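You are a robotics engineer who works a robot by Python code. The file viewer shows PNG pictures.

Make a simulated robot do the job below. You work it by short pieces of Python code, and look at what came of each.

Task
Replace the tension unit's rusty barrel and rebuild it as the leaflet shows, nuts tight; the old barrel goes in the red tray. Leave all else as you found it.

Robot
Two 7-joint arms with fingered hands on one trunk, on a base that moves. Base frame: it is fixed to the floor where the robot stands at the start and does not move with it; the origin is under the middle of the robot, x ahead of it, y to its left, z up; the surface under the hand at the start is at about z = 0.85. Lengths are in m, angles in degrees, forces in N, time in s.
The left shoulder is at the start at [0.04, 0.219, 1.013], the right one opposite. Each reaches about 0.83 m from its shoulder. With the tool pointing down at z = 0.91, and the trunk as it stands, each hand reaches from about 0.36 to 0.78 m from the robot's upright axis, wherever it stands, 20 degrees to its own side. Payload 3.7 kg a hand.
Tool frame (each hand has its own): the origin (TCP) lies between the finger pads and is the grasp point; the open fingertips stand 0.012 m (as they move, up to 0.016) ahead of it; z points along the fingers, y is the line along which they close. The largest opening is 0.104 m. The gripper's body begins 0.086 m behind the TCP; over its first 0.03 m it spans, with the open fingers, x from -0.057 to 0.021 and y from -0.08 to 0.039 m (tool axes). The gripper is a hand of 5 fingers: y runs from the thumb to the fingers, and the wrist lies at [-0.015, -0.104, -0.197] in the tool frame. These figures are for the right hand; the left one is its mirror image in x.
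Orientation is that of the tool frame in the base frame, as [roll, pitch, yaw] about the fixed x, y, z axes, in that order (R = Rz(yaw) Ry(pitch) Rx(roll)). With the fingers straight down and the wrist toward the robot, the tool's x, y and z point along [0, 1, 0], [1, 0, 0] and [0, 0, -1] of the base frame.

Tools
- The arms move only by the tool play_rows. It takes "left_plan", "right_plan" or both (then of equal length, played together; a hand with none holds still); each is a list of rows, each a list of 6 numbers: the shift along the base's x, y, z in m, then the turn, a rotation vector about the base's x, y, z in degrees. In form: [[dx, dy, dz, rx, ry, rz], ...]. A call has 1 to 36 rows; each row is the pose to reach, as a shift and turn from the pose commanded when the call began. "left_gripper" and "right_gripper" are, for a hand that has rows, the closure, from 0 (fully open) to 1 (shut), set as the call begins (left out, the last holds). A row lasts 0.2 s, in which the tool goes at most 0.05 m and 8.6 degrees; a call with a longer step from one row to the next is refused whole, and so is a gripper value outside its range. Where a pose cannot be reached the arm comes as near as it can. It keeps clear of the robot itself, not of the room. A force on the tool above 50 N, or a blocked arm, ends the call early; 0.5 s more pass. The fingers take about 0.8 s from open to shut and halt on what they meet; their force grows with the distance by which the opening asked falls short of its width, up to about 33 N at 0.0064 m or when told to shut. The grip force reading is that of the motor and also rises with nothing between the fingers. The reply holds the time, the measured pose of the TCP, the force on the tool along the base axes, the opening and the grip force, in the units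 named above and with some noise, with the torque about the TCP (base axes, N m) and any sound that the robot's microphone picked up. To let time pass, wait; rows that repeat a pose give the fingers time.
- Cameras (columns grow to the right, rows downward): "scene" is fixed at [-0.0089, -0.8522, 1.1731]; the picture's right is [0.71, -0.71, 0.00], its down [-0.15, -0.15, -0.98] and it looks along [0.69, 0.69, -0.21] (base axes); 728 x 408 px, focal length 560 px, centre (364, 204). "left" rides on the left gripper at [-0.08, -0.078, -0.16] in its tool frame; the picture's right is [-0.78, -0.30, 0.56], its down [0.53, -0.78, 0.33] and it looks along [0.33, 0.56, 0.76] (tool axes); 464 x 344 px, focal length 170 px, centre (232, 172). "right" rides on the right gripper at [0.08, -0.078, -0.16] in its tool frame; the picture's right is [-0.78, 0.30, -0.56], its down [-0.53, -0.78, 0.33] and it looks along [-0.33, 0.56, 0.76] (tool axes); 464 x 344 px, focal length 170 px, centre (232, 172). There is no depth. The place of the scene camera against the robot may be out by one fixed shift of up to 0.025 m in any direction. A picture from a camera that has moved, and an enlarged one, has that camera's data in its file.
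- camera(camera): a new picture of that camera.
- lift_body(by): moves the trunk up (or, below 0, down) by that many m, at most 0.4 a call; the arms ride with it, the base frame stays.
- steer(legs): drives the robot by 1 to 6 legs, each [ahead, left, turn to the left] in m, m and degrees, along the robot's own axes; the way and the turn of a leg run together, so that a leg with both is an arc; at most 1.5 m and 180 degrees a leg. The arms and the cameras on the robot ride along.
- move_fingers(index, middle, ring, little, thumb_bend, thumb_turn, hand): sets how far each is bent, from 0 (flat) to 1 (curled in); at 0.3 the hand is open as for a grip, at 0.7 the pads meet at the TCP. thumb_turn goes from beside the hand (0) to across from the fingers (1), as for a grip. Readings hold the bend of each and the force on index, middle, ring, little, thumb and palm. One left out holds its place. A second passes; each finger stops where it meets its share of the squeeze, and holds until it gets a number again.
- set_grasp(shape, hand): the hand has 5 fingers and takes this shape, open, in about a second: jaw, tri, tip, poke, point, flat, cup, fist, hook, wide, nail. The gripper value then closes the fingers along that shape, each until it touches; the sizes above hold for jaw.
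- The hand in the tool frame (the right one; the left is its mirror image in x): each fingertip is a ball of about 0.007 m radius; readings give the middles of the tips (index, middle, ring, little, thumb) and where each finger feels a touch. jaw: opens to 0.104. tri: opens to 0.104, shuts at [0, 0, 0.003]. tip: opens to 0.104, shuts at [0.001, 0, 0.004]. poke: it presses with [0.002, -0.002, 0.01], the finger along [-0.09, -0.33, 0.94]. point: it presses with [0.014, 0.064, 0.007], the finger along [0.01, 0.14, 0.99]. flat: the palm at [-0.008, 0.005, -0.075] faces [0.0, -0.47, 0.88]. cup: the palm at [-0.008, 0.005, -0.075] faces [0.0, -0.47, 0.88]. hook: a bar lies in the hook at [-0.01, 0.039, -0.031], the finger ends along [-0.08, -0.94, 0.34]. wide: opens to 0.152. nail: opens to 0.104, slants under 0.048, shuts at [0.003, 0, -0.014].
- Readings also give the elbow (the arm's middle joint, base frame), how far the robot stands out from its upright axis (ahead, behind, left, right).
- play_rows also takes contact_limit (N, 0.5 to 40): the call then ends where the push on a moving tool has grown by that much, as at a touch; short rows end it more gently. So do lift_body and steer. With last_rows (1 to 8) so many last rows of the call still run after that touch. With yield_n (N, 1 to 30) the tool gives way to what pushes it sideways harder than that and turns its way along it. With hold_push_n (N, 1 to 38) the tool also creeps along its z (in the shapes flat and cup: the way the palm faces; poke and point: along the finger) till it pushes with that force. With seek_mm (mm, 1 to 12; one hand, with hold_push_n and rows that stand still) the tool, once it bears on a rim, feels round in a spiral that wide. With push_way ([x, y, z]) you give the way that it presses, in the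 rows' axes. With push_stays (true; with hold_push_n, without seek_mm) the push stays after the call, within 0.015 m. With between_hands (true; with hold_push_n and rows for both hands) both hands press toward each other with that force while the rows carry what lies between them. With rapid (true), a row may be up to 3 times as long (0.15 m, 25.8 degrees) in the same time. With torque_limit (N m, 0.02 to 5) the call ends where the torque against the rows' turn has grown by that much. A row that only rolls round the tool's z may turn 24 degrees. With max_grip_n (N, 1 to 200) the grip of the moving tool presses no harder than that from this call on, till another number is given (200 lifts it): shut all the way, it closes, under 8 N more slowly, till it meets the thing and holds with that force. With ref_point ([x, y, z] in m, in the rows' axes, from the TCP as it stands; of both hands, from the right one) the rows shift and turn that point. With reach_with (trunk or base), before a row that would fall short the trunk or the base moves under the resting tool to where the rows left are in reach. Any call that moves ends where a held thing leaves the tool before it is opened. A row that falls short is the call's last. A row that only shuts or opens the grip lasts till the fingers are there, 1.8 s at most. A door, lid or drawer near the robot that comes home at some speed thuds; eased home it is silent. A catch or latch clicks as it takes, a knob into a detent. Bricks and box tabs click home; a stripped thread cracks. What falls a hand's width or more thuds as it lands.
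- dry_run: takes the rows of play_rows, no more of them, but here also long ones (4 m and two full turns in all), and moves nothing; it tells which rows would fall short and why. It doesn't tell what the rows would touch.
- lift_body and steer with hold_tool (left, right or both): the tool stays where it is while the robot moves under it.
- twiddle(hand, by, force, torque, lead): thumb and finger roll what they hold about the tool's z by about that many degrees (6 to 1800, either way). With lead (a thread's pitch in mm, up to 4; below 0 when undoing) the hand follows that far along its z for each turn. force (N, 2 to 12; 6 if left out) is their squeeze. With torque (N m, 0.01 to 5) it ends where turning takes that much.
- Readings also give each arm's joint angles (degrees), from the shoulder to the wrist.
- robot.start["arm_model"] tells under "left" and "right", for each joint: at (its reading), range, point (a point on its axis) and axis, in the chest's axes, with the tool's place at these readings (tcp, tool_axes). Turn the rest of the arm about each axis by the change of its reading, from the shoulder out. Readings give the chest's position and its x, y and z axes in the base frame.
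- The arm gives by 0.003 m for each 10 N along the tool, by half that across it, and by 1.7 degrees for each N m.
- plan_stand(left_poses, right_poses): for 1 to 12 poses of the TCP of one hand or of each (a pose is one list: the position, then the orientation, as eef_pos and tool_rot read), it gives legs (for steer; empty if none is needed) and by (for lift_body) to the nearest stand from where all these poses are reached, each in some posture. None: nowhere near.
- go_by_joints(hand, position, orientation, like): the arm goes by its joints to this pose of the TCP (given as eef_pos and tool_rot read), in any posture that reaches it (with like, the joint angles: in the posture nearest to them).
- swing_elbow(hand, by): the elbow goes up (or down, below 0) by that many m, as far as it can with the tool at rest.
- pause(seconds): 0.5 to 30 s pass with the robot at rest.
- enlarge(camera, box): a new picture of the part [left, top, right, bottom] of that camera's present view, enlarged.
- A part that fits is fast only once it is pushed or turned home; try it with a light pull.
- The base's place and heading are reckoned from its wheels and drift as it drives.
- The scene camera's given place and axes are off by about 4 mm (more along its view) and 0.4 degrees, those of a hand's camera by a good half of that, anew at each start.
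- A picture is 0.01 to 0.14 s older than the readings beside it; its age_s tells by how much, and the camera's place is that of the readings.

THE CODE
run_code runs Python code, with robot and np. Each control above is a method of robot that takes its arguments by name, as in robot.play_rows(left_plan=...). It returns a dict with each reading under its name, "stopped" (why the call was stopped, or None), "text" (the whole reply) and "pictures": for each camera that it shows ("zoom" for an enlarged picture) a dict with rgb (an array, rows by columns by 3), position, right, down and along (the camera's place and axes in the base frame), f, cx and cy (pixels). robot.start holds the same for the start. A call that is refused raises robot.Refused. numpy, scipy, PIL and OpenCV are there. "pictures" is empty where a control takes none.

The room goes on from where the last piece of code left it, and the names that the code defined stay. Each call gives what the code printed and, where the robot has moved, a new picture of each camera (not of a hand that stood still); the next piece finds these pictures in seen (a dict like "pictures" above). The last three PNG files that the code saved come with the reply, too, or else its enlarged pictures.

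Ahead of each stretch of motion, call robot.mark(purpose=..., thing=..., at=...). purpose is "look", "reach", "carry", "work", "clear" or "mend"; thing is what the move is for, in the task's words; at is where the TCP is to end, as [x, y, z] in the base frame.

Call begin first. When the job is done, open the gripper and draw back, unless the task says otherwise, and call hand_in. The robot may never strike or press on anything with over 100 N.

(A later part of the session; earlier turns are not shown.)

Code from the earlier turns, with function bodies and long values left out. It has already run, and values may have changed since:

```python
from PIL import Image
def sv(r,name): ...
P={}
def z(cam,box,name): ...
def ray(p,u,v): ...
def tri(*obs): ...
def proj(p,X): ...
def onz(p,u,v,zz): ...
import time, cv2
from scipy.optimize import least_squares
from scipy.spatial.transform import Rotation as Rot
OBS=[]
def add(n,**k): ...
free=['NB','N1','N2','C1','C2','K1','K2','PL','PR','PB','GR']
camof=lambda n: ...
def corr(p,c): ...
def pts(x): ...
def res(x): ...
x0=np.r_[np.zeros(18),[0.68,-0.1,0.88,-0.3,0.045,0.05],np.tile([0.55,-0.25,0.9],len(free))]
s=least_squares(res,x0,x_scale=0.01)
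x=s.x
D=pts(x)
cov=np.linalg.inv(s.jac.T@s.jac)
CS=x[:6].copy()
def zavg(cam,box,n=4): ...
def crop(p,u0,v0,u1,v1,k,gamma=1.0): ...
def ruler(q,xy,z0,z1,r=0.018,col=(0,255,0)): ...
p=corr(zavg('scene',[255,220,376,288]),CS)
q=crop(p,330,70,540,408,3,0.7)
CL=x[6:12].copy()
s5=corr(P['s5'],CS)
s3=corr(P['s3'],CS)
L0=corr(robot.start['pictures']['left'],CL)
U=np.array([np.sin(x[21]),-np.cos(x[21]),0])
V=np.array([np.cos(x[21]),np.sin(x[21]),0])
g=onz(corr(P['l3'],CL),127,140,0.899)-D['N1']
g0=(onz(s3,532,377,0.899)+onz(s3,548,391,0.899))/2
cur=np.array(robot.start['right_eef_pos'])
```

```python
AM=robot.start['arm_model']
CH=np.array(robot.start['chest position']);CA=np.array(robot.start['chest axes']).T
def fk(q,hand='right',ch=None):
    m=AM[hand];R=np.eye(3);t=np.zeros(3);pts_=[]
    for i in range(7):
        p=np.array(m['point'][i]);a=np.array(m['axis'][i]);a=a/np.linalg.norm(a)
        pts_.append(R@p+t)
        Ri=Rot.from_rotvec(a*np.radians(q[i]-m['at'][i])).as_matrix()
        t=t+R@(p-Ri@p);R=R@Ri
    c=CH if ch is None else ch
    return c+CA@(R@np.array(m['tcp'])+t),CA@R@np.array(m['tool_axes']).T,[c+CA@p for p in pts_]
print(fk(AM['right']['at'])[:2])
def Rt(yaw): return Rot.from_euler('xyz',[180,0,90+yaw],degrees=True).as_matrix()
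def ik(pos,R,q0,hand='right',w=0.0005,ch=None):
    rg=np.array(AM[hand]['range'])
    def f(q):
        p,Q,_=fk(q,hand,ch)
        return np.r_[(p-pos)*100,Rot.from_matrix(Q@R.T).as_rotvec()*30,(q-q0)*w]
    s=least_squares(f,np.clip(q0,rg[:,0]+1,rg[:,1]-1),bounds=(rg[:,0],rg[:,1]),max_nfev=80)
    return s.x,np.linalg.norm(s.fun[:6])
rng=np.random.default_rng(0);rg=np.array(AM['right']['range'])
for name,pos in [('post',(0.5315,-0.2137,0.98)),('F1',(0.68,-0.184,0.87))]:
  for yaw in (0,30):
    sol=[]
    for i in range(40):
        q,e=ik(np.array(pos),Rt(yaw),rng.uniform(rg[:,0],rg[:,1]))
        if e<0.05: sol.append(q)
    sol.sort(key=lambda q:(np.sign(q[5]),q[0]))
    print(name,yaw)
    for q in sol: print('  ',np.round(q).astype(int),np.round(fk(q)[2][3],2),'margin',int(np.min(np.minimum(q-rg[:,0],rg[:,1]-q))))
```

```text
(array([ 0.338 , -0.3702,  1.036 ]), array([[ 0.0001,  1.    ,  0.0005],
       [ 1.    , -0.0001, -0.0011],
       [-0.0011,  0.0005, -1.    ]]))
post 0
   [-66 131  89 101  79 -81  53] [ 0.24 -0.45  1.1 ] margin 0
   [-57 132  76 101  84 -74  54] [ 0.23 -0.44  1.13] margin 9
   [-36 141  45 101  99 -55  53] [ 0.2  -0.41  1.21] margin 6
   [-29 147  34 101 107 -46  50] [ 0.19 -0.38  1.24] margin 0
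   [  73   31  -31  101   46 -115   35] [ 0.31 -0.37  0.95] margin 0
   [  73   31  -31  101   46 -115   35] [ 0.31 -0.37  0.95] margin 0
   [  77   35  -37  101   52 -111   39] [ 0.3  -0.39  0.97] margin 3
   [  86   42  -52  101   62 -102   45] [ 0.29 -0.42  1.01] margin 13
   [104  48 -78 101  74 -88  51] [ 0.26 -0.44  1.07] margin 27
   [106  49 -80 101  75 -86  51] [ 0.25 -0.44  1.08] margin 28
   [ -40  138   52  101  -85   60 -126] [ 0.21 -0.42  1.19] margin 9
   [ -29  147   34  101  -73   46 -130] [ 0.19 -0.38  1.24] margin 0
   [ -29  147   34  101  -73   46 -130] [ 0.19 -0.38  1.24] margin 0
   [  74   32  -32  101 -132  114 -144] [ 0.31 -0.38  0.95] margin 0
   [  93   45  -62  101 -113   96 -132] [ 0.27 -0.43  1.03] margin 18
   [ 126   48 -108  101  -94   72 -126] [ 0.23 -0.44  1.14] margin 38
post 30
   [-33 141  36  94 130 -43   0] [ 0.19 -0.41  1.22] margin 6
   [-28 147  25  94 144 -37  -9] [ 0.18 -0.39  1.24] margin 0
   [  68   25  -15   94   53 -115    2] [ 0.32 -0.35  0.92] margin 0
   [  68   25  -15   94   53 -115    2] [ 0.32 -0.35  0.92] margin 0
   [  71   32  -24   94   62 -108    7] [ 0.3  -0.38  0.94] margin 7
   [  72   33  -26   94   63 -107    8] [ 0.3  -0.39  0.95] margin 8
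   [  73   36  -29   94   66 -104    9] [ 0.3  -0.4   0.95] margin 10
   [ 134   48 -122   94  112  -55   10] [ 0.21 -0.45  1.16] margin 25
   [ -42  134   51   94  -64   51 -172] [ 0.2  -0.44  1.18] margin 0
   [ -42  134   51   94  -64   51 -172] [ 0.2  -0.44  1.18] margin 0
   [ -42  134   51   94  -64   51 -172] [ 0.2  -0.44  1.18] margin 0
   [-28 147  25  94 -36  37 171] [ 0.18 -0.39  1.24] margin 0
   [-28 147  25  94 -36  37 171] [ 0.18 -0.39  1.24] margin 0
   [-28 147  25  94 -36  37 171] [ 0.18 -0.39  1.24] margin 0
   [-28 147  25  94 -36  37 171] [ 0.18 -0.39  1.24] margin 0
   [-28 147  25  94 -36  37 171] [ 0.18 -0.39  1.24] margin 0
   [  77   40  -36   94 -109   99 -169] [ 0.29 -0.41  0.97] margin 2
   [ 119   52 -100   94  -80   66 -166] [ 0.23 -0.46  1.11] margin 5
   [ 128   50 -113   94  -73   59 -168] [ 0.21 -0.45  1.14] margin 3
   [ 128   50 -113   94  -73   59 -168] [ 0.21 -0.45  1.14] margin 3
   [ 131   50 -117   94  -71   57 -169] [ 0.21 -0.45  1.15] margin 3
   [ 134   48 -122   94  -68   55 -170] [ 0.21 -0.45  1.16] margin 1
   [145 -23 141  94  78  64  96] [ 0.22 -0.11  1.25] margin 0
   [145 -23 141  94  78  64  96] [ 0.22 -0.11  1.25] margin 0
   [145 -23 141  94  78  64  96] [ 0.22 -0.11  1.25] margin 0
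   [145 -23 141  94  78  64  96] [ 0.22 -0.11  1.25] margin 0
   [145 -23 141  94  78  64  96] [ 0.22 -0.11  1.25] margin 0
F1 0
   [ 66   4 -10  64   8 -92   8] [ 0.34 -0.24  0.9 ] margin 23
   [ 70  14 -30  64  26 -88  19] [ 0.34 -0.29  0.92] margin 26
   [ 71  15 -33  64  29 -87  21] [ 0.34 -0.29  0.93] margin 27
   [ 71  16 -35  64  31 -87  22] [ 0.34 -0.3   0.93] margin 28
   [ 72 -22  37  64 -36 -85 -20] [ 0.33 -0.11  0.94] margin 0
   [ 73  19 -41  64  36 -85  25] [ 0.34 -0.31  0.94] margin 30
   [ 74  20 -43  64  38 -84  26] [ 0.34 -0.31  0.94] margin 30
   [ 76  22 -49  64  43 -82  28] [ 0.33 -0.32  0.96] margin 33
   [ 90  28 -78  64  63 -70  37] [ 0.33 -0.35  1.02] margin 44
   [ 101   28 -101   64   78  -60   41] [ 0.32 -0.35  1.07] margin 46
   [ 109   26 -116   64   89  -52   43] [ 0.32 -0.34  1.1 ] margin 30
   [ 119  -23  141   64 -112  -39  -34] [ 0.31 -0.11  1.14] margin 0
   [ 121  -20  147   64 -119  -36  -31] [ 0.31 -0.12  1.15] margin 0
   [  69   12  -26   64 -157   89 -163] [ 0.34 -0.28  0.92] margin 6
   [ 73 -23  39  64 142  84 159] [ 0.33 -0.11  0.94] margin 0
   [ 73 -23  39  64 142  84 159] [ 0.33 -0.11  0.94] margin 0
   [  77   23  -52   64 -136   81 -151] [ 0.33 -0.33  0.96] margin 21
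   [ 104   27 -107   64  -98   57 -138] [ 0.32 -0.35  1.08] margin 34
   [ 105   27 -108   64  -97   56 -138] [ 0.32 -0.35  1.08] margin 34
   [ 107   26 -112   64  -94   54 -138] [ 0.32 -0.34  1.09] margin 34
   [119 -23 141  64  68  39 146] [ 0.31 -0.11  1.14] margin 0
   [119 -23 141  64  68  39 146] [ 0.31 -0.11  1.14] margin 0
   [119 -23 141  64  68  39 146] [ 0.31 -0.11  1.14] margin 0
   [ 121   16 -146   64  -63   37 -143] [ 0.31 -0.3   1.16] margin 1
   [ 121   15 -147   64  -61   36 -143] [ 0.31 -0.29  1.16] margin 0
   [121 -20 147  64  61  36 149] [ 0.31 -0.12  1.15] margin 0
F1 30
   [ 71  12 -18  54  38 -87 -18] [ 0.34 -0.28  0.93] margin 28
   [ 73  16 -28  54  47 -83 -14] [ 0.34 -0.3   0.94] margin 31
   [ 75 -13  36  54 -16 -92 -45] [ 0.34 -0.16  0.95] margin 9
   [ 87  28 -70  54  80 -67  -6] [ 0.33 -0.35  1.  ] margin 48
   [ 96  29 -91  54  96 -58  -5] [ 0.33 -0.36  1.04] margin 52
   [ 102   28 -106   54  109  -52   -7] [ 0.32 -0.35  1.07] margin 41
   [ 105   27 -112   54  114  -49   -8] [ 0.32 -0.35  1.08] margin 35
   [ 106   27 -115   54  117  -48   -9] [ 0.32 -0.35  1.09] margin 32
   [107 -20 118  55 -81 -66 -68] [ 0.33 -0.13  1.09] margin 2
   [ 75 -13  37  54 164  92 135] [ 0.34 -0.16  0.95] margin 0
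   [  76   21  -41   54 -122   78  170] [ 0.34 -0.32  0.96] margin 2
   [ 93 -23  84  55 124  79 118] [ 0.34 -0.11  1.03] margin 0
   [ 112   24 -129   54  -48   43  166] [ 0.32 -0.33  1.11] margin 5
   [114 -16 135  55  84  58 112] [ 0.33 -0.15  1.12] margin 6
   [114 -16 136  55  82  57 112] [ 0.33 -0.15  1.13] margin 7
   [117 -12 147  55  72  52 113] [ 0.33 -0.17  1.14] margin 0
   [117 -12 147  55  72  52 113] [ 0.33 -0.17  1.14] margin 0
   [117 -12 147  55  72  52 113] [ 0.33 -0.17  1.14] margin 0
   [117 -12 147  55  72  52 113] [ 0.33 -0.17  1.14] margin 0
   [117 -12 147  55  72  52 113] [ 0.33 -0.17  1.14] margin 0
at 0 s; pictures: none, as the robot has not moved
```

```python
def handcam(hand,pos,R):
    sx=1 if hand=='right' else -1
    p0=robot.start['pictures'][hand];R0=Rot.from_euler('xyz',robot.start[hand+'_tool_rot'],degrees=True).as_matrix();t0=np.array(robot.start[hand+'_eef_pos'])
    q=dict(p0);q['position']=pos+R@R0.T@(np.array(p0['position'])-t0)
    for k in('right','down','along'):q[k]=R@R0.T@np.array(p0[k])
    return q
curL=np.array(robot.start['left_eef_pos'])
for pos in[(0.5,0.17,0.99),(0.55,0.17,0.97)]:
  for yaw in(-40,-55,-70,-85):
    c=handcam('left',np.array(pos),Rt(yaw))
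    print(pos,yaw,c['position'],[np.round(proj(c,t)).tolist() for t in(D['N1'],D['N1']-[0,0,.07],D['F0'],D['F4'],D['F7'])])
    print('   ',robot.dry_run(left_plan=[list(np.array(pos)-curL)+[0,0,yaw]])['text'][:150])
q0=np.array(AM['right']['at'],float)
for tgt in[(0.50,-0.225,1.03)]:
    q1,e=ik(np.array(tgt),Rt(0),np.array([104,48,-78,101,74,-88,51.]));print(q1,e)
    for s_ in np.linspace(0,1,9):
        p_,R_,J=fk(q0+(q1-q0)*s_);print(p_,np.round(Rot.from_matrix(R_).as_euler('xyz',degrees=True)),J[3])
```

```text
(0.5, 0.17, 0.99) -40 [0.3875 0.1582 1.1495] [[326.0, -28.0], [331.0, 17.0], [250.0, 73.0], [303.0, 3.0], [348.0, -55.0]]
    every row is in reach
left fingertips at the last pose, as now bent (base frame): [[0.539, 0.129, 0.988], [0.551, 0.141, 0.987], [0.563, 0.154, 0.991]
(0.5, 0.17, 0.99) -55 [0.3883 0.1877 1.1495] [[267.0, 6.0], [279.0, 40.0], [221.0, 95.0], [254.0, 34.0], [278.0, -10.0]]
    left hand would fall short: row 1 (row 1: joint 7 at its end (1 is at the shoulder); short by 0.034 m and 9.0 degrees; another posture of the arm reac
(0.5, 0.17, 0.99) -70 [0.3967 0.216  1.1495] [[225.0, 37.0], [241.0, 63.0], [197.0, 118.0], [217.0, 64.0], [230.0, 28.0]]
    left hand would fall short: row 1 (row 1: joint 7 at its end (1 is at the shoulder); short by 0.067 m and 23.0 degrees; another posture of the arm rea
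(0.5, 0.17, 0.99) -85 [0.4121 0.2412 1.1495] [[192.0, 68.0], [211.0, 88.0], [178.0, 144.0], [189.0, 93.0], [195.0, 63.0]]
    left hand would fall short: row 1 (row 1: joint 7 at its end (1 is at the shoulder); short by 0.09 m and 36.0 degrees; another posture of the arm reac
(0.55, 0.17, 0.97) -40 [0.4375 0.1582 1.1295] [[365.0, -67.0], [364.0, -6.0], [263.0, 63.0], [324.0, -16.0], [376.0, -83.0]]
    left hand would fall short: row 1 (row 1: joint 7 at its end (1 is at the shoulder); short by 0.005 m and 1.0 degrees; another posture of the arm reac
(0.55, 0.17, 0.97) -55 [0.4383 0.1877 1.1295] [[290.0, -24.0], [300.0, 19.0], [231.0, 84.0], [267.0, 18.0], [294.0, -30.0]]
    left hand would fall short: row 1 (row 1: joint 7 at its end (1 is at the shoulder); short by 0.049 m and 13.0 degrees; another posture of the arm rea
(0.55, 0.17, 0.97) -70 [0.4467 0.216  1.1295] [[239.0, 12.0], [255.0, 44.0], [206.0, 107.0], [226.0, 49.0], [240.0, 11.0]]
    left hand would fall short: row 1 (row 1: joint 7 at its end (1 is at the shoulder); short by 0.077 m and 25.0 degrees; another posture of the arm rea
(0.55, 0.17, 0.97) -85 [0.4621 0.2412 1.1295] [[202.0, 45.0], [220.0, 70.0], [185.0, 131.0], [195.0, 79.0], [201.0, 48.0]]
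    left hand would fall short: row 1 (row 1: joint 7 at its end (1 is at the shoulder); short by 0.097 m and 39.0 degrees; another posture of the arm rea
[109.6117  50.1323 -74.6289 101.8891  79.5574 -94.0433  49.8987] 5.741074072685175e-06
[ 0.338  -0.3702  1.036 ] [180.   0.  90.] [-0.0331 -0.4883  1.1669]
[ 0.346  -0.3911  1.0234] [179.  -7.  86.] [-0.0269 -0.5127  1.1171]
[ 0.3622 -0.3961  1.0065] [179. -14.  84.] [-0.0046 -0.5289  1.0723]
[ 0.3855 -0.3857  0.9913] [-179.  -18.   84.] [ 0.0311 -0.5366  1.0376]
[ 0.4127 -0.3623  0.9822] [-178.  -20.   85.] [ 0.0762 -0.5355  1.0169]
[ 0.4401 -0.33    0.9815] [-177.  -19.   87.] [ 0.1253 -0.5259  1.0124]
[ 0.4647 -0.2933  0.9895] [-177.  -15.   89.] [ 0.173  -0.5081  1.0246]
[ 0.4848 -0.2571  1.0057] [-177.   -9.   90.] [ 0.2139 -0.4829  1.0519]
[ 0.5   -0.225  1.03 ] [180.  -0.  90.] [ 0.2434 -0.4509  1.0913]
at 0 s; pictures: scene
```

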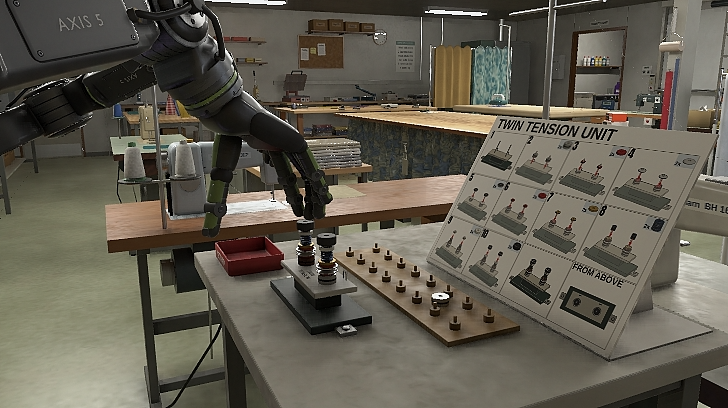

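```python
qL0=np.array(AM['left']['at'],float);rgL=np.array(AM['left']['range'])
best=[]
for yaw in(-15,-30,-40):
 for rx in(0,-15,-25,-35):
  for ry in (0,-15):
   for pos in[(0.50,0.14,1.0),(0.46,0.13,1.0),(0.54,0.17,1.0),(0.46,0.14,0.95)]:
    Rr=Rot.from_euler('z',yaw,degrees=True);Rr=Rot.from_euler('xy',[rx,ry],degrees=True)*Rr
    c=handcam('left',np.array(pos),Rr.as_matrix()@Rt(0))
    uv=np.array([proj(c,t) for t in(D['N1']+[0,0,0.025],D['N1']-[0,0,.07],D['F0'],D['F4'],D['F7']+[0,0,0.02])])
    if uv[:,1].min()>10 and uv[:,0].max()<450:
        q,e=ik(np.array(pos),Rr.as_matrix()@Rt(0),qL0,'left')
        best.append((round(np.degrees(Rr.magnitude())),yaw,rx,ry,pos,c['position'],round(np.linalg.norm(c['position']-D['N1']),3),int(np.min(np.minimum(q-rgL[:,0],rgL[:,1]-q))),round(e,3)))
best.sort(key=lambda b:b[0])
for b in best[:24]:print(b)
tipsJ=np.array(robot.start['right_fingertips'])
for tgt in[(0.44,-0.25,1.05),(0.47,-0.23,1.05),(0.50,-0.22,1.06)]:
    q1,e=ik(np.array(tgt),Rt(0),np.array([104,48,-78,101,74,-88,51.]));print(tgt,q1,e)
    dm=[]
    for s_ in np.linspace(0,1,17):
        p_,R_,J=fk(q0+(q1-q0)*s_);T=p_+tipsJ@R_.T
        dm.append((round(p_[2],3),round(np.linalg.norm(T-D['N2'],axis=1).min(),3)))
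    print(dm)
```

```text
(29, -15, -25, 0, (0.5, 0.14, 1.0), array([0.403 , 0.1547, 1.1692]), np.float64(0.438), 36, np.float64(0.0))
(29, -15, -25, 0, (0.46, 0.13, 1.0), array([0.363 , 0.1447, 1.1692]), np.float64(0.444), 27, np.float64(0.0))
(29, -15, -25, 0, (0.46, 0.14, 0.95), array([0.363 , 0.1547, 1.1192]), np.float64(0.432), 24, np.float64(0.0))
(33, -30, -15, 0, (0.5, 0.14, 1.0), array([0.3913, 0.1512, 1.1622]), np.float64(0.436), 20, np.float64(0.0))
(33, -30, -15, 0, (0.46, 0.13, 1.0), array([0.3513, 0.1412, 1.1622]), np.float64(0.442), 27, np.float64(0.0))
(33, -30, -15, 0, (0.54, 0.17, 1.0), array([0.4313, 0.1812, 1.1622]), np.float64(0.451), 10, np.float64(0.0))
(34, -15, -25, -15, (0.5, 0.14, 1.0), array([0.3625, 0.1547, 1.1383]), np.float64(0.439), 25, np.float64(0.0))
(34, -15, -25, -15, (0.46, 0.13, 1.0), array([0.3225, 0.1447, 1.1383]), np.float64(0.448), 17, np.float64(0.001))
(34, -15, -25, -15, (0.46, 0.14, 0.95), array([0.3225, 0.1547, 1.0883]), np.float64(0.44), 14, np.float64(0.0))
(38, -15, -35, 0, (0.5, 0.14, 1.0), array([0.403 , 0.1838, 1.1641]), np.float64(0.461), 35, np.float64(0.0))
(38, -15, -35, 0, (0.46, 0.13, 1.0), array([0.363 , 0.1738, 1.1641]), np.float64(0.465), 26, np.float64(0.0))
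(38, -15, -35, 0, (0.54, 0.17, 1.0), array([0.443 , 0.2138, 1.1641]), np.float64(0.478), 29, np.float64(0.0))
(38, -15, -35, 0, (0.46, 0.14, 0.95), array([0.363 , 0.1838, 1.1141]), np.float64(0.455), 23, np.float64(0.0))
(38, -30, -15, -15, (0.5, 0.14, 1.0), array([0.353 , 0.1512, 1.1285]), np.float64(0.436), 24, np.float64(0.0))
(38, -30, -15, -15, (0.46, 0.13, 1.0), array([0.313 , 0.1412, 1.1285]), np.float64(0.446), 20, np.float64(0.0))
(38, -30, -15, -15, (0.54, 0.17, 1.0), array([0.393 , 0.1812, 1.1285]), np.float64(0.448), 12, np.float64(0.0))
(38, -30, -15, -15, (0.46, 0.14, 0.95), array([0.313 , 0.1512, 1.0785]), np.float64(0.439), 17, np.float64(0.0))
(39, -30, -25, 0, (0.5, 0.14, 1.0), array([0.3913, 0.1792, 1.1577]), np.float64(0.458), 19, np.float64(0.0))
(39, -30, -25, 0, (0.46, 0.13, 1.0), array([0.3513, 0.1692, 1.1577]), np.float64(0.463), 26, np.float64(0.0))
(39, -30, -25, 0, (0.54, 0.17, 1.0), array([0.4313, 0.2092, 1.1577]), np.float64(0.474), 9, np.float64(0.0))
(39, -30, -25, 0, (0.46, 0.14, 0.95), array([0.3513, 0.1792, 1.1077]), np.float64(0.454), 24, np.float64(0.0))
(42, -15, -35, -15, (0.5, 0.14, 1.0), array([0.3639, 0.1838, 1.1334]), np.float64(0.462), 26, np.float64(0.001))
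(42, -15, -35, -15, (0.46, 0.13, 1.0), array([0.3239, 0.1738, 1.1334]), np.float64(0.469), 17, np.float64(0.0))
(42, -15, -35, -15, (0.54, 0.17, 1.0), array([0.4039, 0.2138, 1.1334]), np.float64(0.475), 28, np.float64(0.0))
(0.44, -0.25, 1.05) [113.3927  57.8689 -71.0926 110.7565  85.8105 -99.3536  51.3573] 1.3641016144797767e-05
[(np.float64(1.036), np.float64(0.139)), (np.float64(1.031), np.float64(0.144)), (np.float64(1.025), np.float64(0.145)), (np.float64(1.018), np.float64(0.143)), (np.float64(1.012), np.float64(0.137)), (np.float64(1.006), np.float64(0.128)), (np.float64(1.001), np.float64(0.117)), (np.float64(0.998), np.float64(0.103)), (np.float64(0.996), np.float64(0.088)), (np.float64(0.996), np.float64(0.072)), (np.float64(0.999), np.float64(0.058)), (np.float64(1.003), np.float64(0.046)), (np.float64(1.009), np.float64(0.043)), (np.float64(1.017), np.float64(0.043)), (np.float64(1.026), np.float64(0.052)), (np.float64(1.037), np.float64(0.065)), (np.float64(1.05), np.float64(0.083))]
(0.47, -0.23, 1.05) [112.5368  52.2951 -72.7095 105.3679  82.99   -97.8162  51.265 ] 9.269207156666836e-06
[(np.float64(1.036), np.float64(0.139)), (np.float64(1.031), np.float64(0.143)), (np.float64(1.025), np.float64(0.144)), (np.float64(1.018), np.float64(0.14)), (np.float64(1.01), np.float64(0.133)), (np.float64(1.004), np.float64(0.123)), (np.float64(0.998), np.float64(0.109)), (np.float64(0.994), np.float64(0.093)), (np.float64(0.992), np.float64(0.075)), (np.float64(0.993), np.float64(0.056)), (np.float64(0.995), np.float64(0.038)), (np.float64(0.999), np.float64(0.028)), (np.float64(1.006), np.float64(0.028)), (np.float64(1.014), np.float64(0.038)), (np.float64(1.024), np.float64(0.053)), (np.float64(1.036), np.float64(0.073)), (np.float64(1.05), np.float64(0.095))]
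(0.5, -0.22, 1.06) [112.7104  47.3003 -73.6831  97.7178  81.1604 -96.8746  48.5106] 1.0281738091835637e-05
[(np.float64(1.036), np.float64(0.139)), (np.float64(1.032), np.float64(0.143)), (np.float64(1.026), np.float64(0.144)), (np.float64(1.019), np.float64(0.14)), (np.float64(1.012), np.float64(0.133)), (np.float64(1.005), np.float64(0.122)), (np.float64(1.0), np.float64(0.107)), (np.float64(0.996), np.float64(0.09)), (np.float64(0.994), np.float64(0.071)), (np.float64(0.994), np.float64(0.051)), (np.float64(0.997), np.float64(0.035)), (np.float64(1.002), np.float64(0.032)), (np.float64(1.009), np.float64(0.041)), (np.float64(1.019), np.float64(0.055)), (np.float64(1.031), np.float64(0.074)), (np.float64(1.044), np.float64(0.096)), (np.float64(1.06), np.float64(0.119))]
at 0 s; pictures: none, as the robot has not moved
```

```python
def show(r,h='right'):
    print('t',r['time'],'stop',r['stopped'],'pos',r[h+'_eef_pos'],'rot',r[h+'_tool_rot'],'F',r[h+'_force'],'T',r[h+'_wrist_torque'],'open',r[h+'_opening'],'grip',r[h+'_finger_force'],'ff',r[h+'_finger forces'])
    print('  tips',r[h+'_fingertips'][0],r[h+'_fingertips'][4],'q',r[h+'_joint angles'],'chest',r['chest position'], {k:v for k,v in r.items() if 'sound' in k or 'touch' in k})
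robot.mark(purpose='clear',thing='room above the tension unit',at=[0.50,0.15,1.0])
rv=np.degrees((Rot.from_euler('x',-25,degrees=True)*Rot.from_euler('z',-15,degrees=True)).as_rotvec())
d=np.array([0.50,0.15,1.0])-curL
n=7;ss=[(1-np.cos(np.pi*(i+1)/n))/2 for i in range(n)]
r=robot.play_rows(left_plan=[list(d*s_)+list(rv*s_) for s_ in ss]);show(r,'left')
robot.mark(purpose='reach',thing='nut on the rusty barrel\'s post',at=[0.49,-0.218,1.06])
r=robot.set_grasp(shape='tip',hand='right');print(r['right_fingertips'])
r=robot.go_by_joints(hand='right',position=[0.49,-0.218,1.06],orientation=[180,0,90],like=[112,49,-74,100,82,-97,50]);print(r['text'])
```

```text
t 1.8 stop None pos [0.4982, 0.1507, 1.0004] rot [173.1, 23.7, 73.5] F [0.0, 0.4, 0.0] T [-0.04, 0.01, -0.04] open 0.1035 grip 0.1 ff [0.0, 0.1, 0.1, 0.0, 0.0, 0.1]
  tips [-0.0056, 0.0583, 0.0033] [-0.0001, -0.059, 0.0016] q [92.1, 55.6, -63.3, 107.2, -91.9, 69.4, -133.0] chest [0.0006, -0.0005, 1.013] {}
[[-0.0004, 0.0579, 0.003], [-0.0086, -0.0035, -0.0429], [-0.025, -0.0081, -0.0497], [-0.0366, -0.0097, -0.0562], [-0.0008, -0.0589, 0.0013]]
time: 6.5
left_eef_pos: [0.4995, 0.151, 1.0012]
left_tool_rot: [172.9, 24.0, 73.6]
left_force: [-0.5, -0.2, 0.1]
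left_wrist_torque: [-0.03, -0.01, -0.01]
left_opening: 0.1035
left_finger_force: 0.1
left_shape: jaw
left_bend: [0.3, 0.3, 0.3, 0.3, 0.3, 0.97]
left_finger forces: [0.0, 0.0, 0.1, 0.0, 0.0, 0.0]
left_fingertips: [[-0.0056, 0.0583, 0.0033], [0.0111, 0.0585, 0.0039], [0.0284, 0.0592, -0.0002], [0.043, 0.0572, -0.0184], [-0.0001, -0.059, 0.0016]]
left_joint angles: [91.9, 55.8, -63.1, 107.5, -91.9, 69.1, -132.8]
left_elbow: [0.233, 0.4742, 1.0298]
right_eef_pos: [0.4912, -0.2187, 1.0596]
right_tool_rot: [179.8, -0.1, 90.0]
right_force: [1.1, -0.6, -0.3]
right_wrist_torque: [0.01, -0.03, -0.01]
right_opening: 0.1039
right_finger_force: 0.1
right_shape: tip
right_bend: [0.3, 0.93, 0.95, 0.96, 0.3, 0.97]
right_finger forces: [0.0, 0.1, 0.1, 0.1, 0.0, 0.0]
right_fingertips: [[-0.0005, 0.0581, 0.0019], [-0.009, -0.004, -0.0476], [-0.025, -0.0074, -0.0542], [-0.0364, -0.0081, -0.0616], [0.0006, -0.0596, 0.0026]]
right_joint angles: [111.3, 47.8, -70.5, 100.1, 80.8, -99.3, 49.8]
right_elbow: [0.2511, -0.4382, 1.1003]
trunk travel left (down, up): [-0.25, 0.221]
robot x, y, heading: [-0.0008, 0.0012, -0.2]
stands out: [0.577, 0.419, 0.547, 0.516]
chest position: [0.0012, 0.0006, 1.0112]
chest axes: [[1.0, 0.0, -0.0015], [0.0, 1.0, -0.0001], [0.0015, 0.0001, 1.0]]
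at 6 s; pictures: scene, right, left
```

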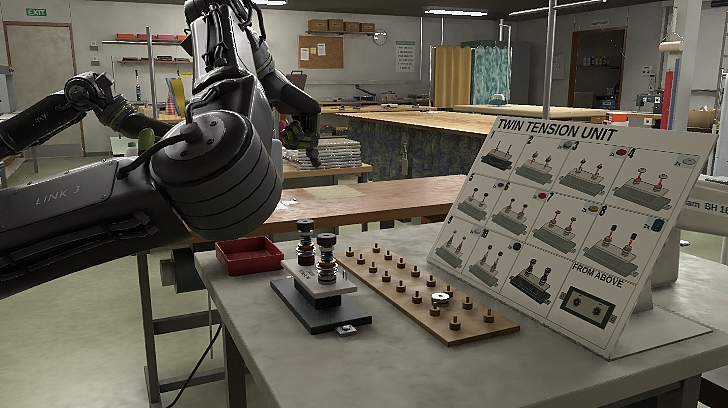

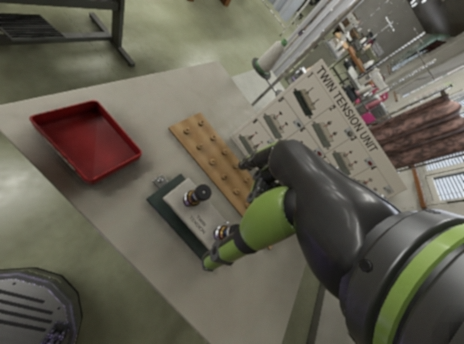

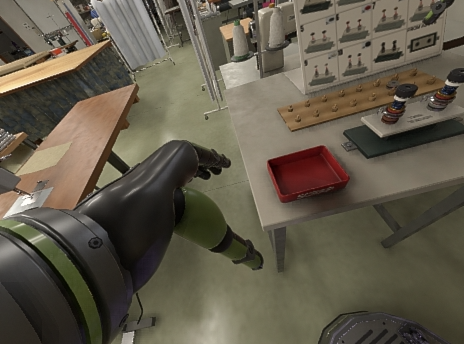

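```python
print(seen['right'].keys())
p=zavg('right',[165,165,245,225]);P['r4']=p;Image.fromarray(crop(p,0,0,464,344,2,0.8)['rgb']).save('a.png')
p=zavg('right',[175,105,265,172]);P['r5']=p;Image.fromarray(crop(p,0,0,464,344,2,0.8)['rgb']).save('b.png')
p=zavg('left',[364,62,464,137]);P['l5']=p;Image.fromarray(crop(p,0,0,464,344,2,0.8)['rgb']).save('c.png')
for i in range(4):
    r=robot.camera(camera='right');print(r['pictures']['right']['position'],r['pictures']['right']['along'],r.get('right_eef_pos'),r.get('right_tool_rot'))
print(r['text'])
```

```text
dict_keys(['position', 'right', 'down', 'along', 'f', 'cx', 'cy', 'age_s', 'rgb'])
[ 0.4127 -0.1376  1.2188] [ 0.5559 -0.3348 -0.7609] None None
[ 0.4127 -0.1376  1.2188] [ 0.5559 -0.3348 -0.7609] None None
[ 0.4127 -0.1376  1.2188] [ 0.5559 -0.3348 -0.7609] None None
[ 0.4127 -0.1376  1.2188] [ 0.5559 -0.3348 -0.7609] None None
taken
at 6 s; pictures: a.png, b.png, c.png
```

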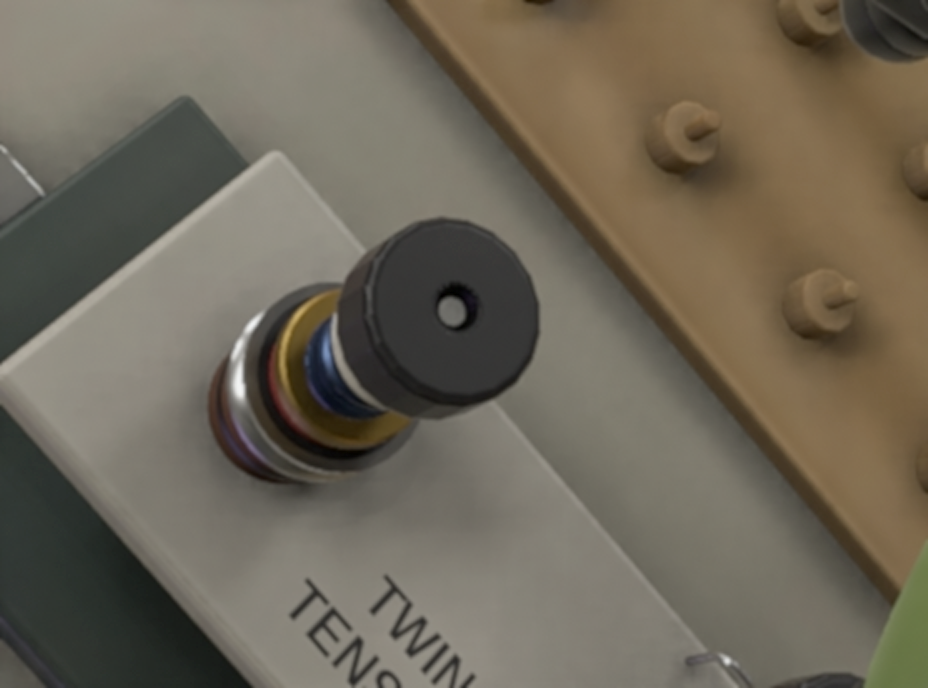

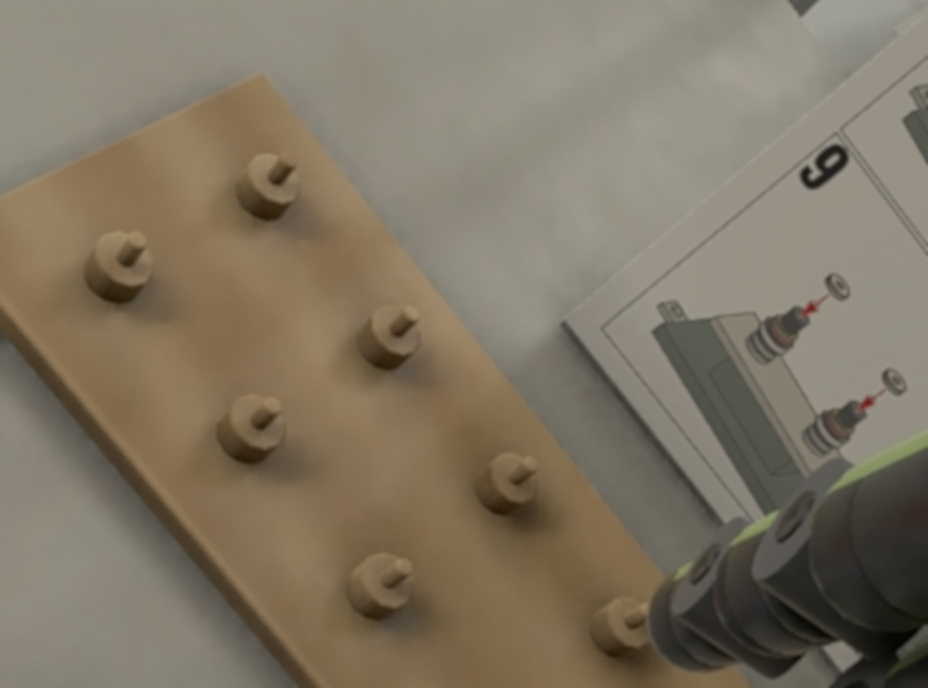

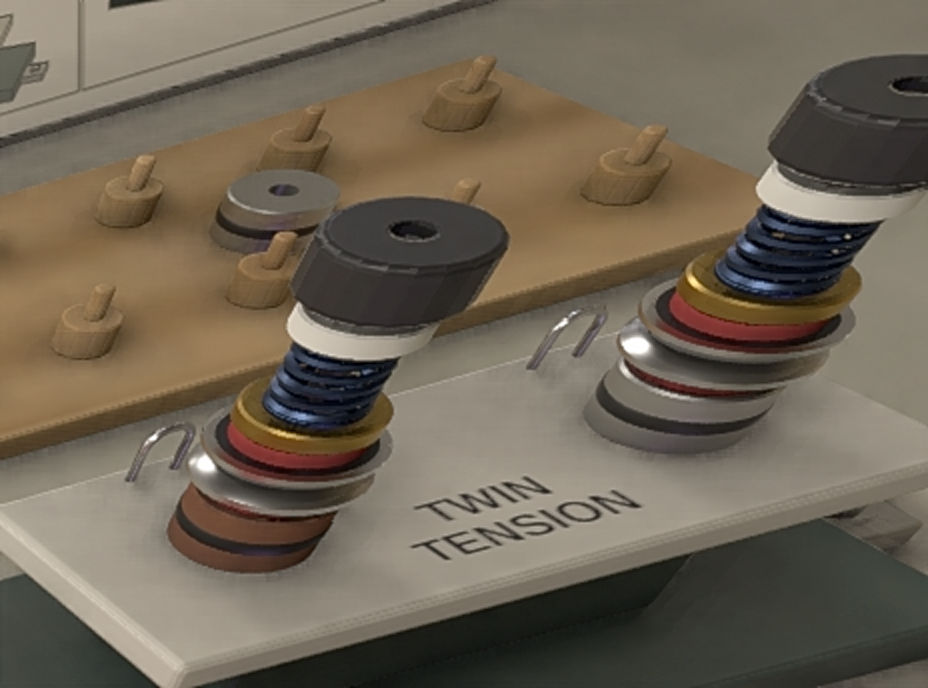

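```python
h=lambda u,v:(u/2,v/2)
add('r4',N1=h(458,306),F2=h(710,118),F3=h(849,290),PL=h(0,372))
add('r5',F0=h(138,240),F1=h(272,406),F2=h(404,567),B0=h(288,164),B1=h(410,315),B2=h(530,464),C2=h(262,74))
add('l5',N1=h(413,231),N2=h(916,85),NB=h(283,190),F4=h(104,289),F5=h(285,236),F6=h(470,184),F7=h(656,130),B5=h(145,159),B6=h(316,109),B7=h(486,61),PL=h(184,672))
OBS[:]=[o for o in OBS if not(o[0]=='r2' and o[1]=='F3')]
def corrm(p,c,n=None):
    A=np.array([p['right'],p['down'],p['along']]).T
    cc=np.r_[A@c[:3],A@c[3:6]]
    if n is not None: cc=cc+n
    return corr(p,cc)
def BA(verbose=True):
    global D,CS,ML,MR,VN,x,U,V
    views=sorted({tuple(np.round(P[o[0]]['position'],5)) for o in OBS if camof(o[0])!='s'})
    vi={v:i for i,v in enumerate(views)};nb=24+3*len(free)
    def cam(x,n):
        c=camof(n)
        if c=='s':return corr(P[n],x[:6])
        i=vi[tuple(np.round(P[n]['position'],5))]
        return corrm(P[n],x[6:12] if c=='l' else x[12:18],x[nb+6*i:nb+6*i+6])
    def res(x):
        D=pts(x);r=[];C={n:cam(x,n) for n in {o[0] for o in OBS}}
        for n,a,b in OBS:r+=list((proj(C[n],D[a])-b)/(0.8 if a[0] in'FBN' else 2.5))
        r+=list(x[0:3]/0.015)+list(x[3:6]/np.radians(.4))
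        for o in(6,12): r+=list(x[o:o+3]/0.002)+list(x[o+3:o+6]/np.radians(.25))
        for i in range(len(views)):r+=list(x[nb+6*i:nb+6*i+3]/0.0004)+list(x[nb+6*i+3:nb+6*i+6]/np.radians(.1))
        return np.array(r)
    x0=np.r_[np.zeros(18),x[18:nb],np.zeros(6*len(views))]
    s=least_squares(res,x0,x_scale=0.01);x=s.x;D=pts(x);CS=x[:6].copy();ML=x[6:12].copy();MR=x[12:18].copy()
    VN={v:x[nb+6*i:nb+6*i+6].copy() for v,i in vi.items()}
    U=np.array([np.sin(x[21]),-np.cos(x[21]),0]);V=np.array([np.cos(x[21]),np.sin(x[21]),0])
    if verbose:
        print(s.cost,len(s.fun));print(x[:18].reshape(3,6));print(x[18:24],np.degrees(x[21]))
        print({k:D[k] for k in('N1','N2','NB','F0','F3','F7','C1','PL')})
        print('sd',np.sqrt(np.diag(np.linalg.inv(s.jac.T@s.jac)))[18:30])
        print([(o[0],o[1],np.round(s.fun[2*i:2*i+2],1).tolist()) for i,o in enumerate(OBS) if np.abs(s.fun[2*i:2*i+2]).max()>2])
BA()
```

```text
12865.56007652649 220
[[ 0.0534 -0.008  -0.0101  0.011  -0.0038  0.0452]
 [-0.0131  0.0042  0.0031 -0.0013  0.0332 -0.008 ]
 [-0.0006  0.0074  0.0133  0.0392 -0.0263 -0.0087]]
[ 0.6797 -0.1285  0.8879 -0.3279  0.0491  0.0519] -18.787720899087535
{'N1': array([ 0.5268, -0.2057,  0.9725]), 'N2': array([ 0.495 , -0.2936,  0.9738]), 'NB': array([ 0.6189, -0.388 ,  0.8829]), 'F0': array([ 0.6797, -0.1285,  0.8879]), 'F3': array([ 0.6322, -0.2678,  0.8879]), 'F7': array([ 0.569 , -0.4537,  0.8879]), 'C1': array([ 0.6612, -0.0943,  0.872 ]), 'PL': array([ 0.5089, -0.1632,  0.9055])}
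sd [0.0017 0.0014 0.0015 0.0021 0.0002 0.0002 0.0018 0.0015 0.0015 0.0015
 0.0013 0.0013]
[('s1', 'F1', [0.7, -2.4]), ('s1', 'F3', [-2.5, -2.2]), ('s1', 'F4', [-2.2, -3.2]), ('s1', 'F5', [-2.1, -1.8]), ('s1', 'B0', [0.2, 2.8]), ('s2', 'F5', [-2.1, -1.8]), ('s2', 'B7', [5.2, 2.9]), ('l1', 'F0', [-3.0, 2.8]), ('l1', 'F2', [4.6, -0.6]), ('l1', 'B0', [-8.0, 3.7]), ('l1', 'B1', [-4.1, 2.5]), ('l1', 'C2', [-3.9, 0.2]), ('l2', 'F3', [6.6, -1.0]), ('l2', 'F4', [4.6, -2.0]), ('l2', 'B3', [2.0, 1.2]), ('l2', 'B4', [1.1, 2.1]), ('r1', 'F0', [-3.7, -0.6]), ('r1', 'F1', [-2.4, -0.5]), ('r1', 'B0', [-5.9, -0.9]), ('r1', 'B1', [-4.6, 1.3]), ('r1', 'B2', [-2.5, 2.3]), ('r1', 'B3', [0.3, 2.3]), ('r1', 'N1', [-9.1, -15.8]), ('r1', 'C2', [-2.3, -0.9]), ('r2', 'F4', [2.9, 0.8]), ('r2', 'F5', [6.7, 1.2]), ('r2', 'F6', [8.6, 5.4]), ('r2', 'B3', [-0.1, 2.9]), ('r2', 'B4', [2.2, 3.2]), ('r2', 'B5', [4.1, 5.2]), ('r2', 'B6', [6.9, 7.5]), ('r2', 'NB', [2.4, 2.6]), ('r2', 'N2', [2.1, -3.1]), ('l3', 'N1', [-4.3, -3.5]), ('s3', 'N1', [4.8, 3.3]), ('s4', 'PR', [-2.1, 1.6]), ('s4', 'GR', [-2.3, 1.5]), ('r3', 'K2', [2.1, -1.5]), ('r3', 'PR', [3.4, -2.6]), ('r3', 'GR', [3.9, -2.9]), ('l4', 'PL', [-2.3, -5.3]), ('e', 'PL', [-1.5, -4.7]), ('r4', 'N1', [9.8, 22.0]), ('r4', 'F2', [-61.5, -77.3]), ('r4', 'F3', [-49.9, -68.5]), ('r4', 'PL', [-2.9, 8.9]), ('r5', 'F0', [8.7, 17.4]), ('r5', 'F1', [16.5, 22.0]), ('r5', 'F2', [23.9, 27.5]), ('r5', 'B0', [12.1, 13.7]), ('r5', 'B1', [19.3, 19.5]), ('r5', 'B2', [26.4, 24.8]), ('r5', 'C2', [4.1, 4.5]), ('l5', 'N1', [-2.4, 3.7]), ('l5', 'N2', [1.8, 3.1]), ('l5', 'NB', [-2.4, 0.2]), ('l5', 'F4', [9.9, -4.9]), ('l5', 'F5', [5.5, -3.4]), ('l5', 'F6', [-0.9, -2.6]), ('l5', 'F7', [-7.3, -0.7]), ('l5', 'B5', [4.8, -0.9]), ('l5', 'B7', [-5.4, 1.1])]
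at 6 s; pictures: none, as the robot has not moved
```

```python
OBS[:]=[o for o in OBS if not(o[0]=='r4' and o[1] in('F2','F3'))]
add('r4',F3=h(710,118),F4=h(849,290))
BA()
```

```text
34.858432576683775 220
[[ 0.01   -0.0188  0.0062 -0.0015  0.0049  0.0005]
 [-0.0006 -0.0004 -0.0008  0.0055 -0.0021 -0.0047]
 [-0.0011  0.0003  0.0005  0.0048  0.0003 -0.0026]]
[ 0.6995 -0.1358  0.8746 -0.3524  0.0501  0.0553] -20.193893606528782
{'N1': array([ 0.5317, -0.2131,  0.9684]), 'N2': array([ 0.5007, -0.2977,  0.9683]), 'NB': array([ 0.6307, -0.4008,  0.8701]), 'F0': array([ 0.6995, -0.1358,  0.8746]), 'F3': array([ 0.6476, -0.2769,  0.8746]), 'F7': array([ 0.5784, -0.4651,  0.8746]), 'C1': array([ 0.6818, -0.0982,  0.8564]), 'PL': array([ 0.514 , -0.1697,  0.8981])}
sd [0.0018 0.0014 0.0015 0.0021 0.0002 0.0002 0.0018 0.0016 0.0015 0.0015
 0.0013 0.0013]
[]
at 6 s; pictures: none, as the robot has not moved
```

```python
CMD={'p':np.array([0.49,-0.218,1.06]),'R':Rt(0)}
LAST={}
def Rtt(yaw=0,tilt=0): return Rt(yaw)@Rot.from_euler('y',tilt,degrees=True).as_matrix()
def path(pts_,rad=0.02):
    pts_=[np.array(p,float) for p in pts_];out=[pts_[0]]
    for i in range(1,len(pts_)-1):
        a,b,c=pts_[i-1:i+2];la=np.linalg.norm(b-a);lc=np.linalg.norm(c-b)
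        rr=rad[i-1] if isinstance(rad,(list,tuple)) else rad
        if la<1e-6 or lc<1e-6: continue
        p0=b+(a-b)/la*min(rr,la*(0.5 if i>1 else 1));p1=b+(c-b)/lc*min(rr,lc*(0.5 if i<len(pts_)-2 else 1))
        for t in np.linspace(0,1,12):out.append((1-t)**2*p0+2*t*(1-t)*b+t*t*p1)
    out.append(pts_[-1]);out=np.array(out)
    return out,np.r_[0,np.cumsum(np.linalg.norm(np.diff(out,axis=0),axis=1))]
def plan(via,R=None,v=0.18,acc=0.3,rad=0.02,v0=None,d0=0,v1=None,d1=0,rs=(0,1),hold=0):
    Q,S=path([CMD['p']]+list(via),rad);L=S[-1]
    rv=np.zeros(3) if R is None else np.degrees(Rot.from_matrix(R@CMD['R'].T).as_rotvec())
    s=np.linspace(0,max(L,1e-6),400);vv=np.minimum(v,np.sqrt(2*acc*np.minimum(s,L-s).clip(0))+0.004)
    if v0: vv=np.minimum(vv,np.sqrt(v0**2+2*acc*(s-d0).clip(0)))
    if v1: vv=np.minimum(vv,np.sqrt(v1**2+2*acc*(L-d1-s).clip(0)))
    T=np.r_[0,np.cumsum(np.diff(s)/((vv[1:]+vv[:-1])/2))]
    n=max(1,int(np.ceil(T[-1]/0.2)))
    while True:
        si=np.interp(np.arange(1,n+1)/n*T[-1],T,s)
        fr=((si/max(L,1e-6)-rs[0])/(rs[1]-rs[0])).clip(0,1)
        if np.linalg.norm(rv)*np.diff(np.r_[0,fr]).max()<8.3:break
        n+=1
    rows=[list(np.array([np.interp(a,S,Q[:,k]) for k in range(3)])-CMD['p'])+list(rv*f_) for a,f_ in zip(si,fr)]
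    rows[-1]=list(Q[-1]-CMD['p'])+list(rv)
    return [[float(a) for a in r_] for r_ in rows+[rows[-1]]*hold]
def meas(r):return np.array(r['right_eef_pos']),Rot.from_euler('xyz',r['right_tool_rot'],degrees=True).as_matrix()
def go(via,R=None,g=None,kw={},**k):
    rows=plan(via,R,**k);a=dict(kw)
    if g is not None:a['right_gripper']=float(g)
    r=robot.play_rows(right_plan=rows,**a);LAST['r']=r
    if r['stopped'] is None:
        CMD['p']=np.array(via[-1],float)
        if R is not None:CMD['R']=R
    else:
        print('STOPPED',r['text']);CMD['p'],CMD['R']=meas(r)
    show(r);print('  rows',len(rows),'meas-cmd',np.round((meas(r)[0]-CMD['p'])*1000,1))
    if 'short' in r['text']:print(r['text'][:400])
    return r
def tipsW(r):
    p,R=meas(r);return p+np.array(r['right_fingertips'])[[0,4]]@R.T
robot.mark(purpose='reach',thing='nut on the rusty barrel\'s post',at=[0.5317,-0.2131,0.972])
r=go([(0.525,-0.2135,1.025),(0.5317,-0.2131,0.988)],g=0.58,rad=0.03)
print(tipsW(r));print(r['right_fingertips'])
```

```text
t 7.9 stop None pos [0.5307, -0.2134, 0.9878] rot [179.9, -0.1, 90.0] F [-0.3, 0.3, -0.8] T [0.02, -0.04, 0.01] open 0.0424 grip 0.1 ff [0.1, 0.0, 0.1, 0.1, 0.0, 0.0]
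  tips [0.0, 0.0268, 0.0039] [0.0, -0.0291, 0.0033] q [102.2, 47.6, -73.5, 100.1, 73.3, -90.6, 50.1] chest [0.0014, 0.0006, 1.0112] {}
  rows 5 meas-cmd [-1.  -0.3 -0.2]
[[ 0.5575 -0.2134  0.9839]
 [ 0.5016 -0.2134  0.9844]]
[[0.0, 0.0268, 0.0039], [-0.009, -0.004, -0.0476], [-0.0253, -0.0073, -0.0565], [-0.0364, -0.0081, -0.0616], [0.0, -0.0291, 0.0033]]
at 8 s; pictures: scene, right
```

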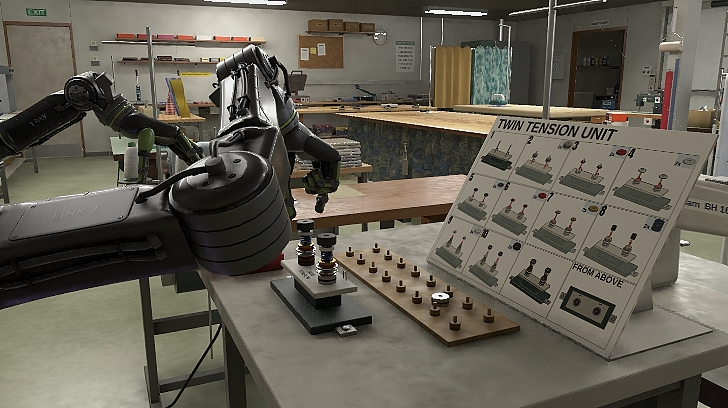

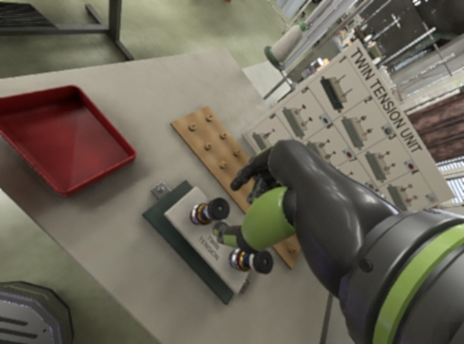

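```python
def camc(cam,p):
    if cam=='scene':return corr(p,CS)
    return corrm(p,ML if cam=='left' else MR)
def look(cam,X,n=2,half=None):
    p0=camc(cam,robot.camera(camera=cam)['pictures'][cam]);u,v=proj(p0,X)
    W,H=(728,408) if cam=='scene' else (464,344)
    w,hh=(W/12,H/12) if half is None else (half,half*H/W)
    u=np.clip(u,w,W-w);v=np.clip(v,hh,H-hh)
    return camc(cam,zavg(cam,[int(round(u-w)),int(round(v-hh)),int(round(u+w)),int(round(v+hh))],n))
def circ(q,im,c,r,col=(0,255,0),nrm=None,step=6):
    for a in np.radians(np.arange(0,360,step)):
        u,v=proj(q,np.array(c)+r*np.array([np.cos(a),np.sin(a),0]));
        if 0<=u<im.shape[1] and 0<=v<im.shape[0]:cv2.circle(im,(int(u),int(v)),1,col,-1)
def ball(q,im,c,r=0.007,col=(0,255,255)):
    d=np.array(c)-q['position'];d/=np.linalg.norm(d);e1=np.cross(d,[0,0,1]);e1/=np.linalg.norm(e1);e2=np.cross(d,e1)
    for a in np.radians(np.arange(0,360,12)):
        u,v=proj(q,c+r*(np.cos(a)*e1+np.sin(a)*e2))
        if 0<=u<im.shape[1] and 0<=v<im.shape[0]:cv2.circle(im,(int(u),int(v)),1,col,-1)
def views(X,rings=(),tips=True,cams=('scene','left','right'),k=2,gamma=0.7,half={}):
    out={}
    for c,nm in zip(cams,'abc'):
        p=look(c,X,half=half.get(c));H,W=p['rgb'].shape[:2]
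        q=crop(p,132,0,596,H,k,gamma) if c=='scene' else crop(p,0,0,W,H,k,gamma)
        im=q['rgb'].copy()
        for cc,rr in rings:circ(q,im,cc,rr)
        if tips:
            for t in tipsW(LAST['r']):ball(q,im,t)
        Image.fromarray(im).save(nm+'.png');out[c]=q
    return out
Q=views(D['N1']+[0,0,0.008],rings=[(D['N1'],0.0035),(D['N1']-[0,0,0.001],0.014)])
```

```text
at 8 s; pictures: a.png, b.png, c.png
```

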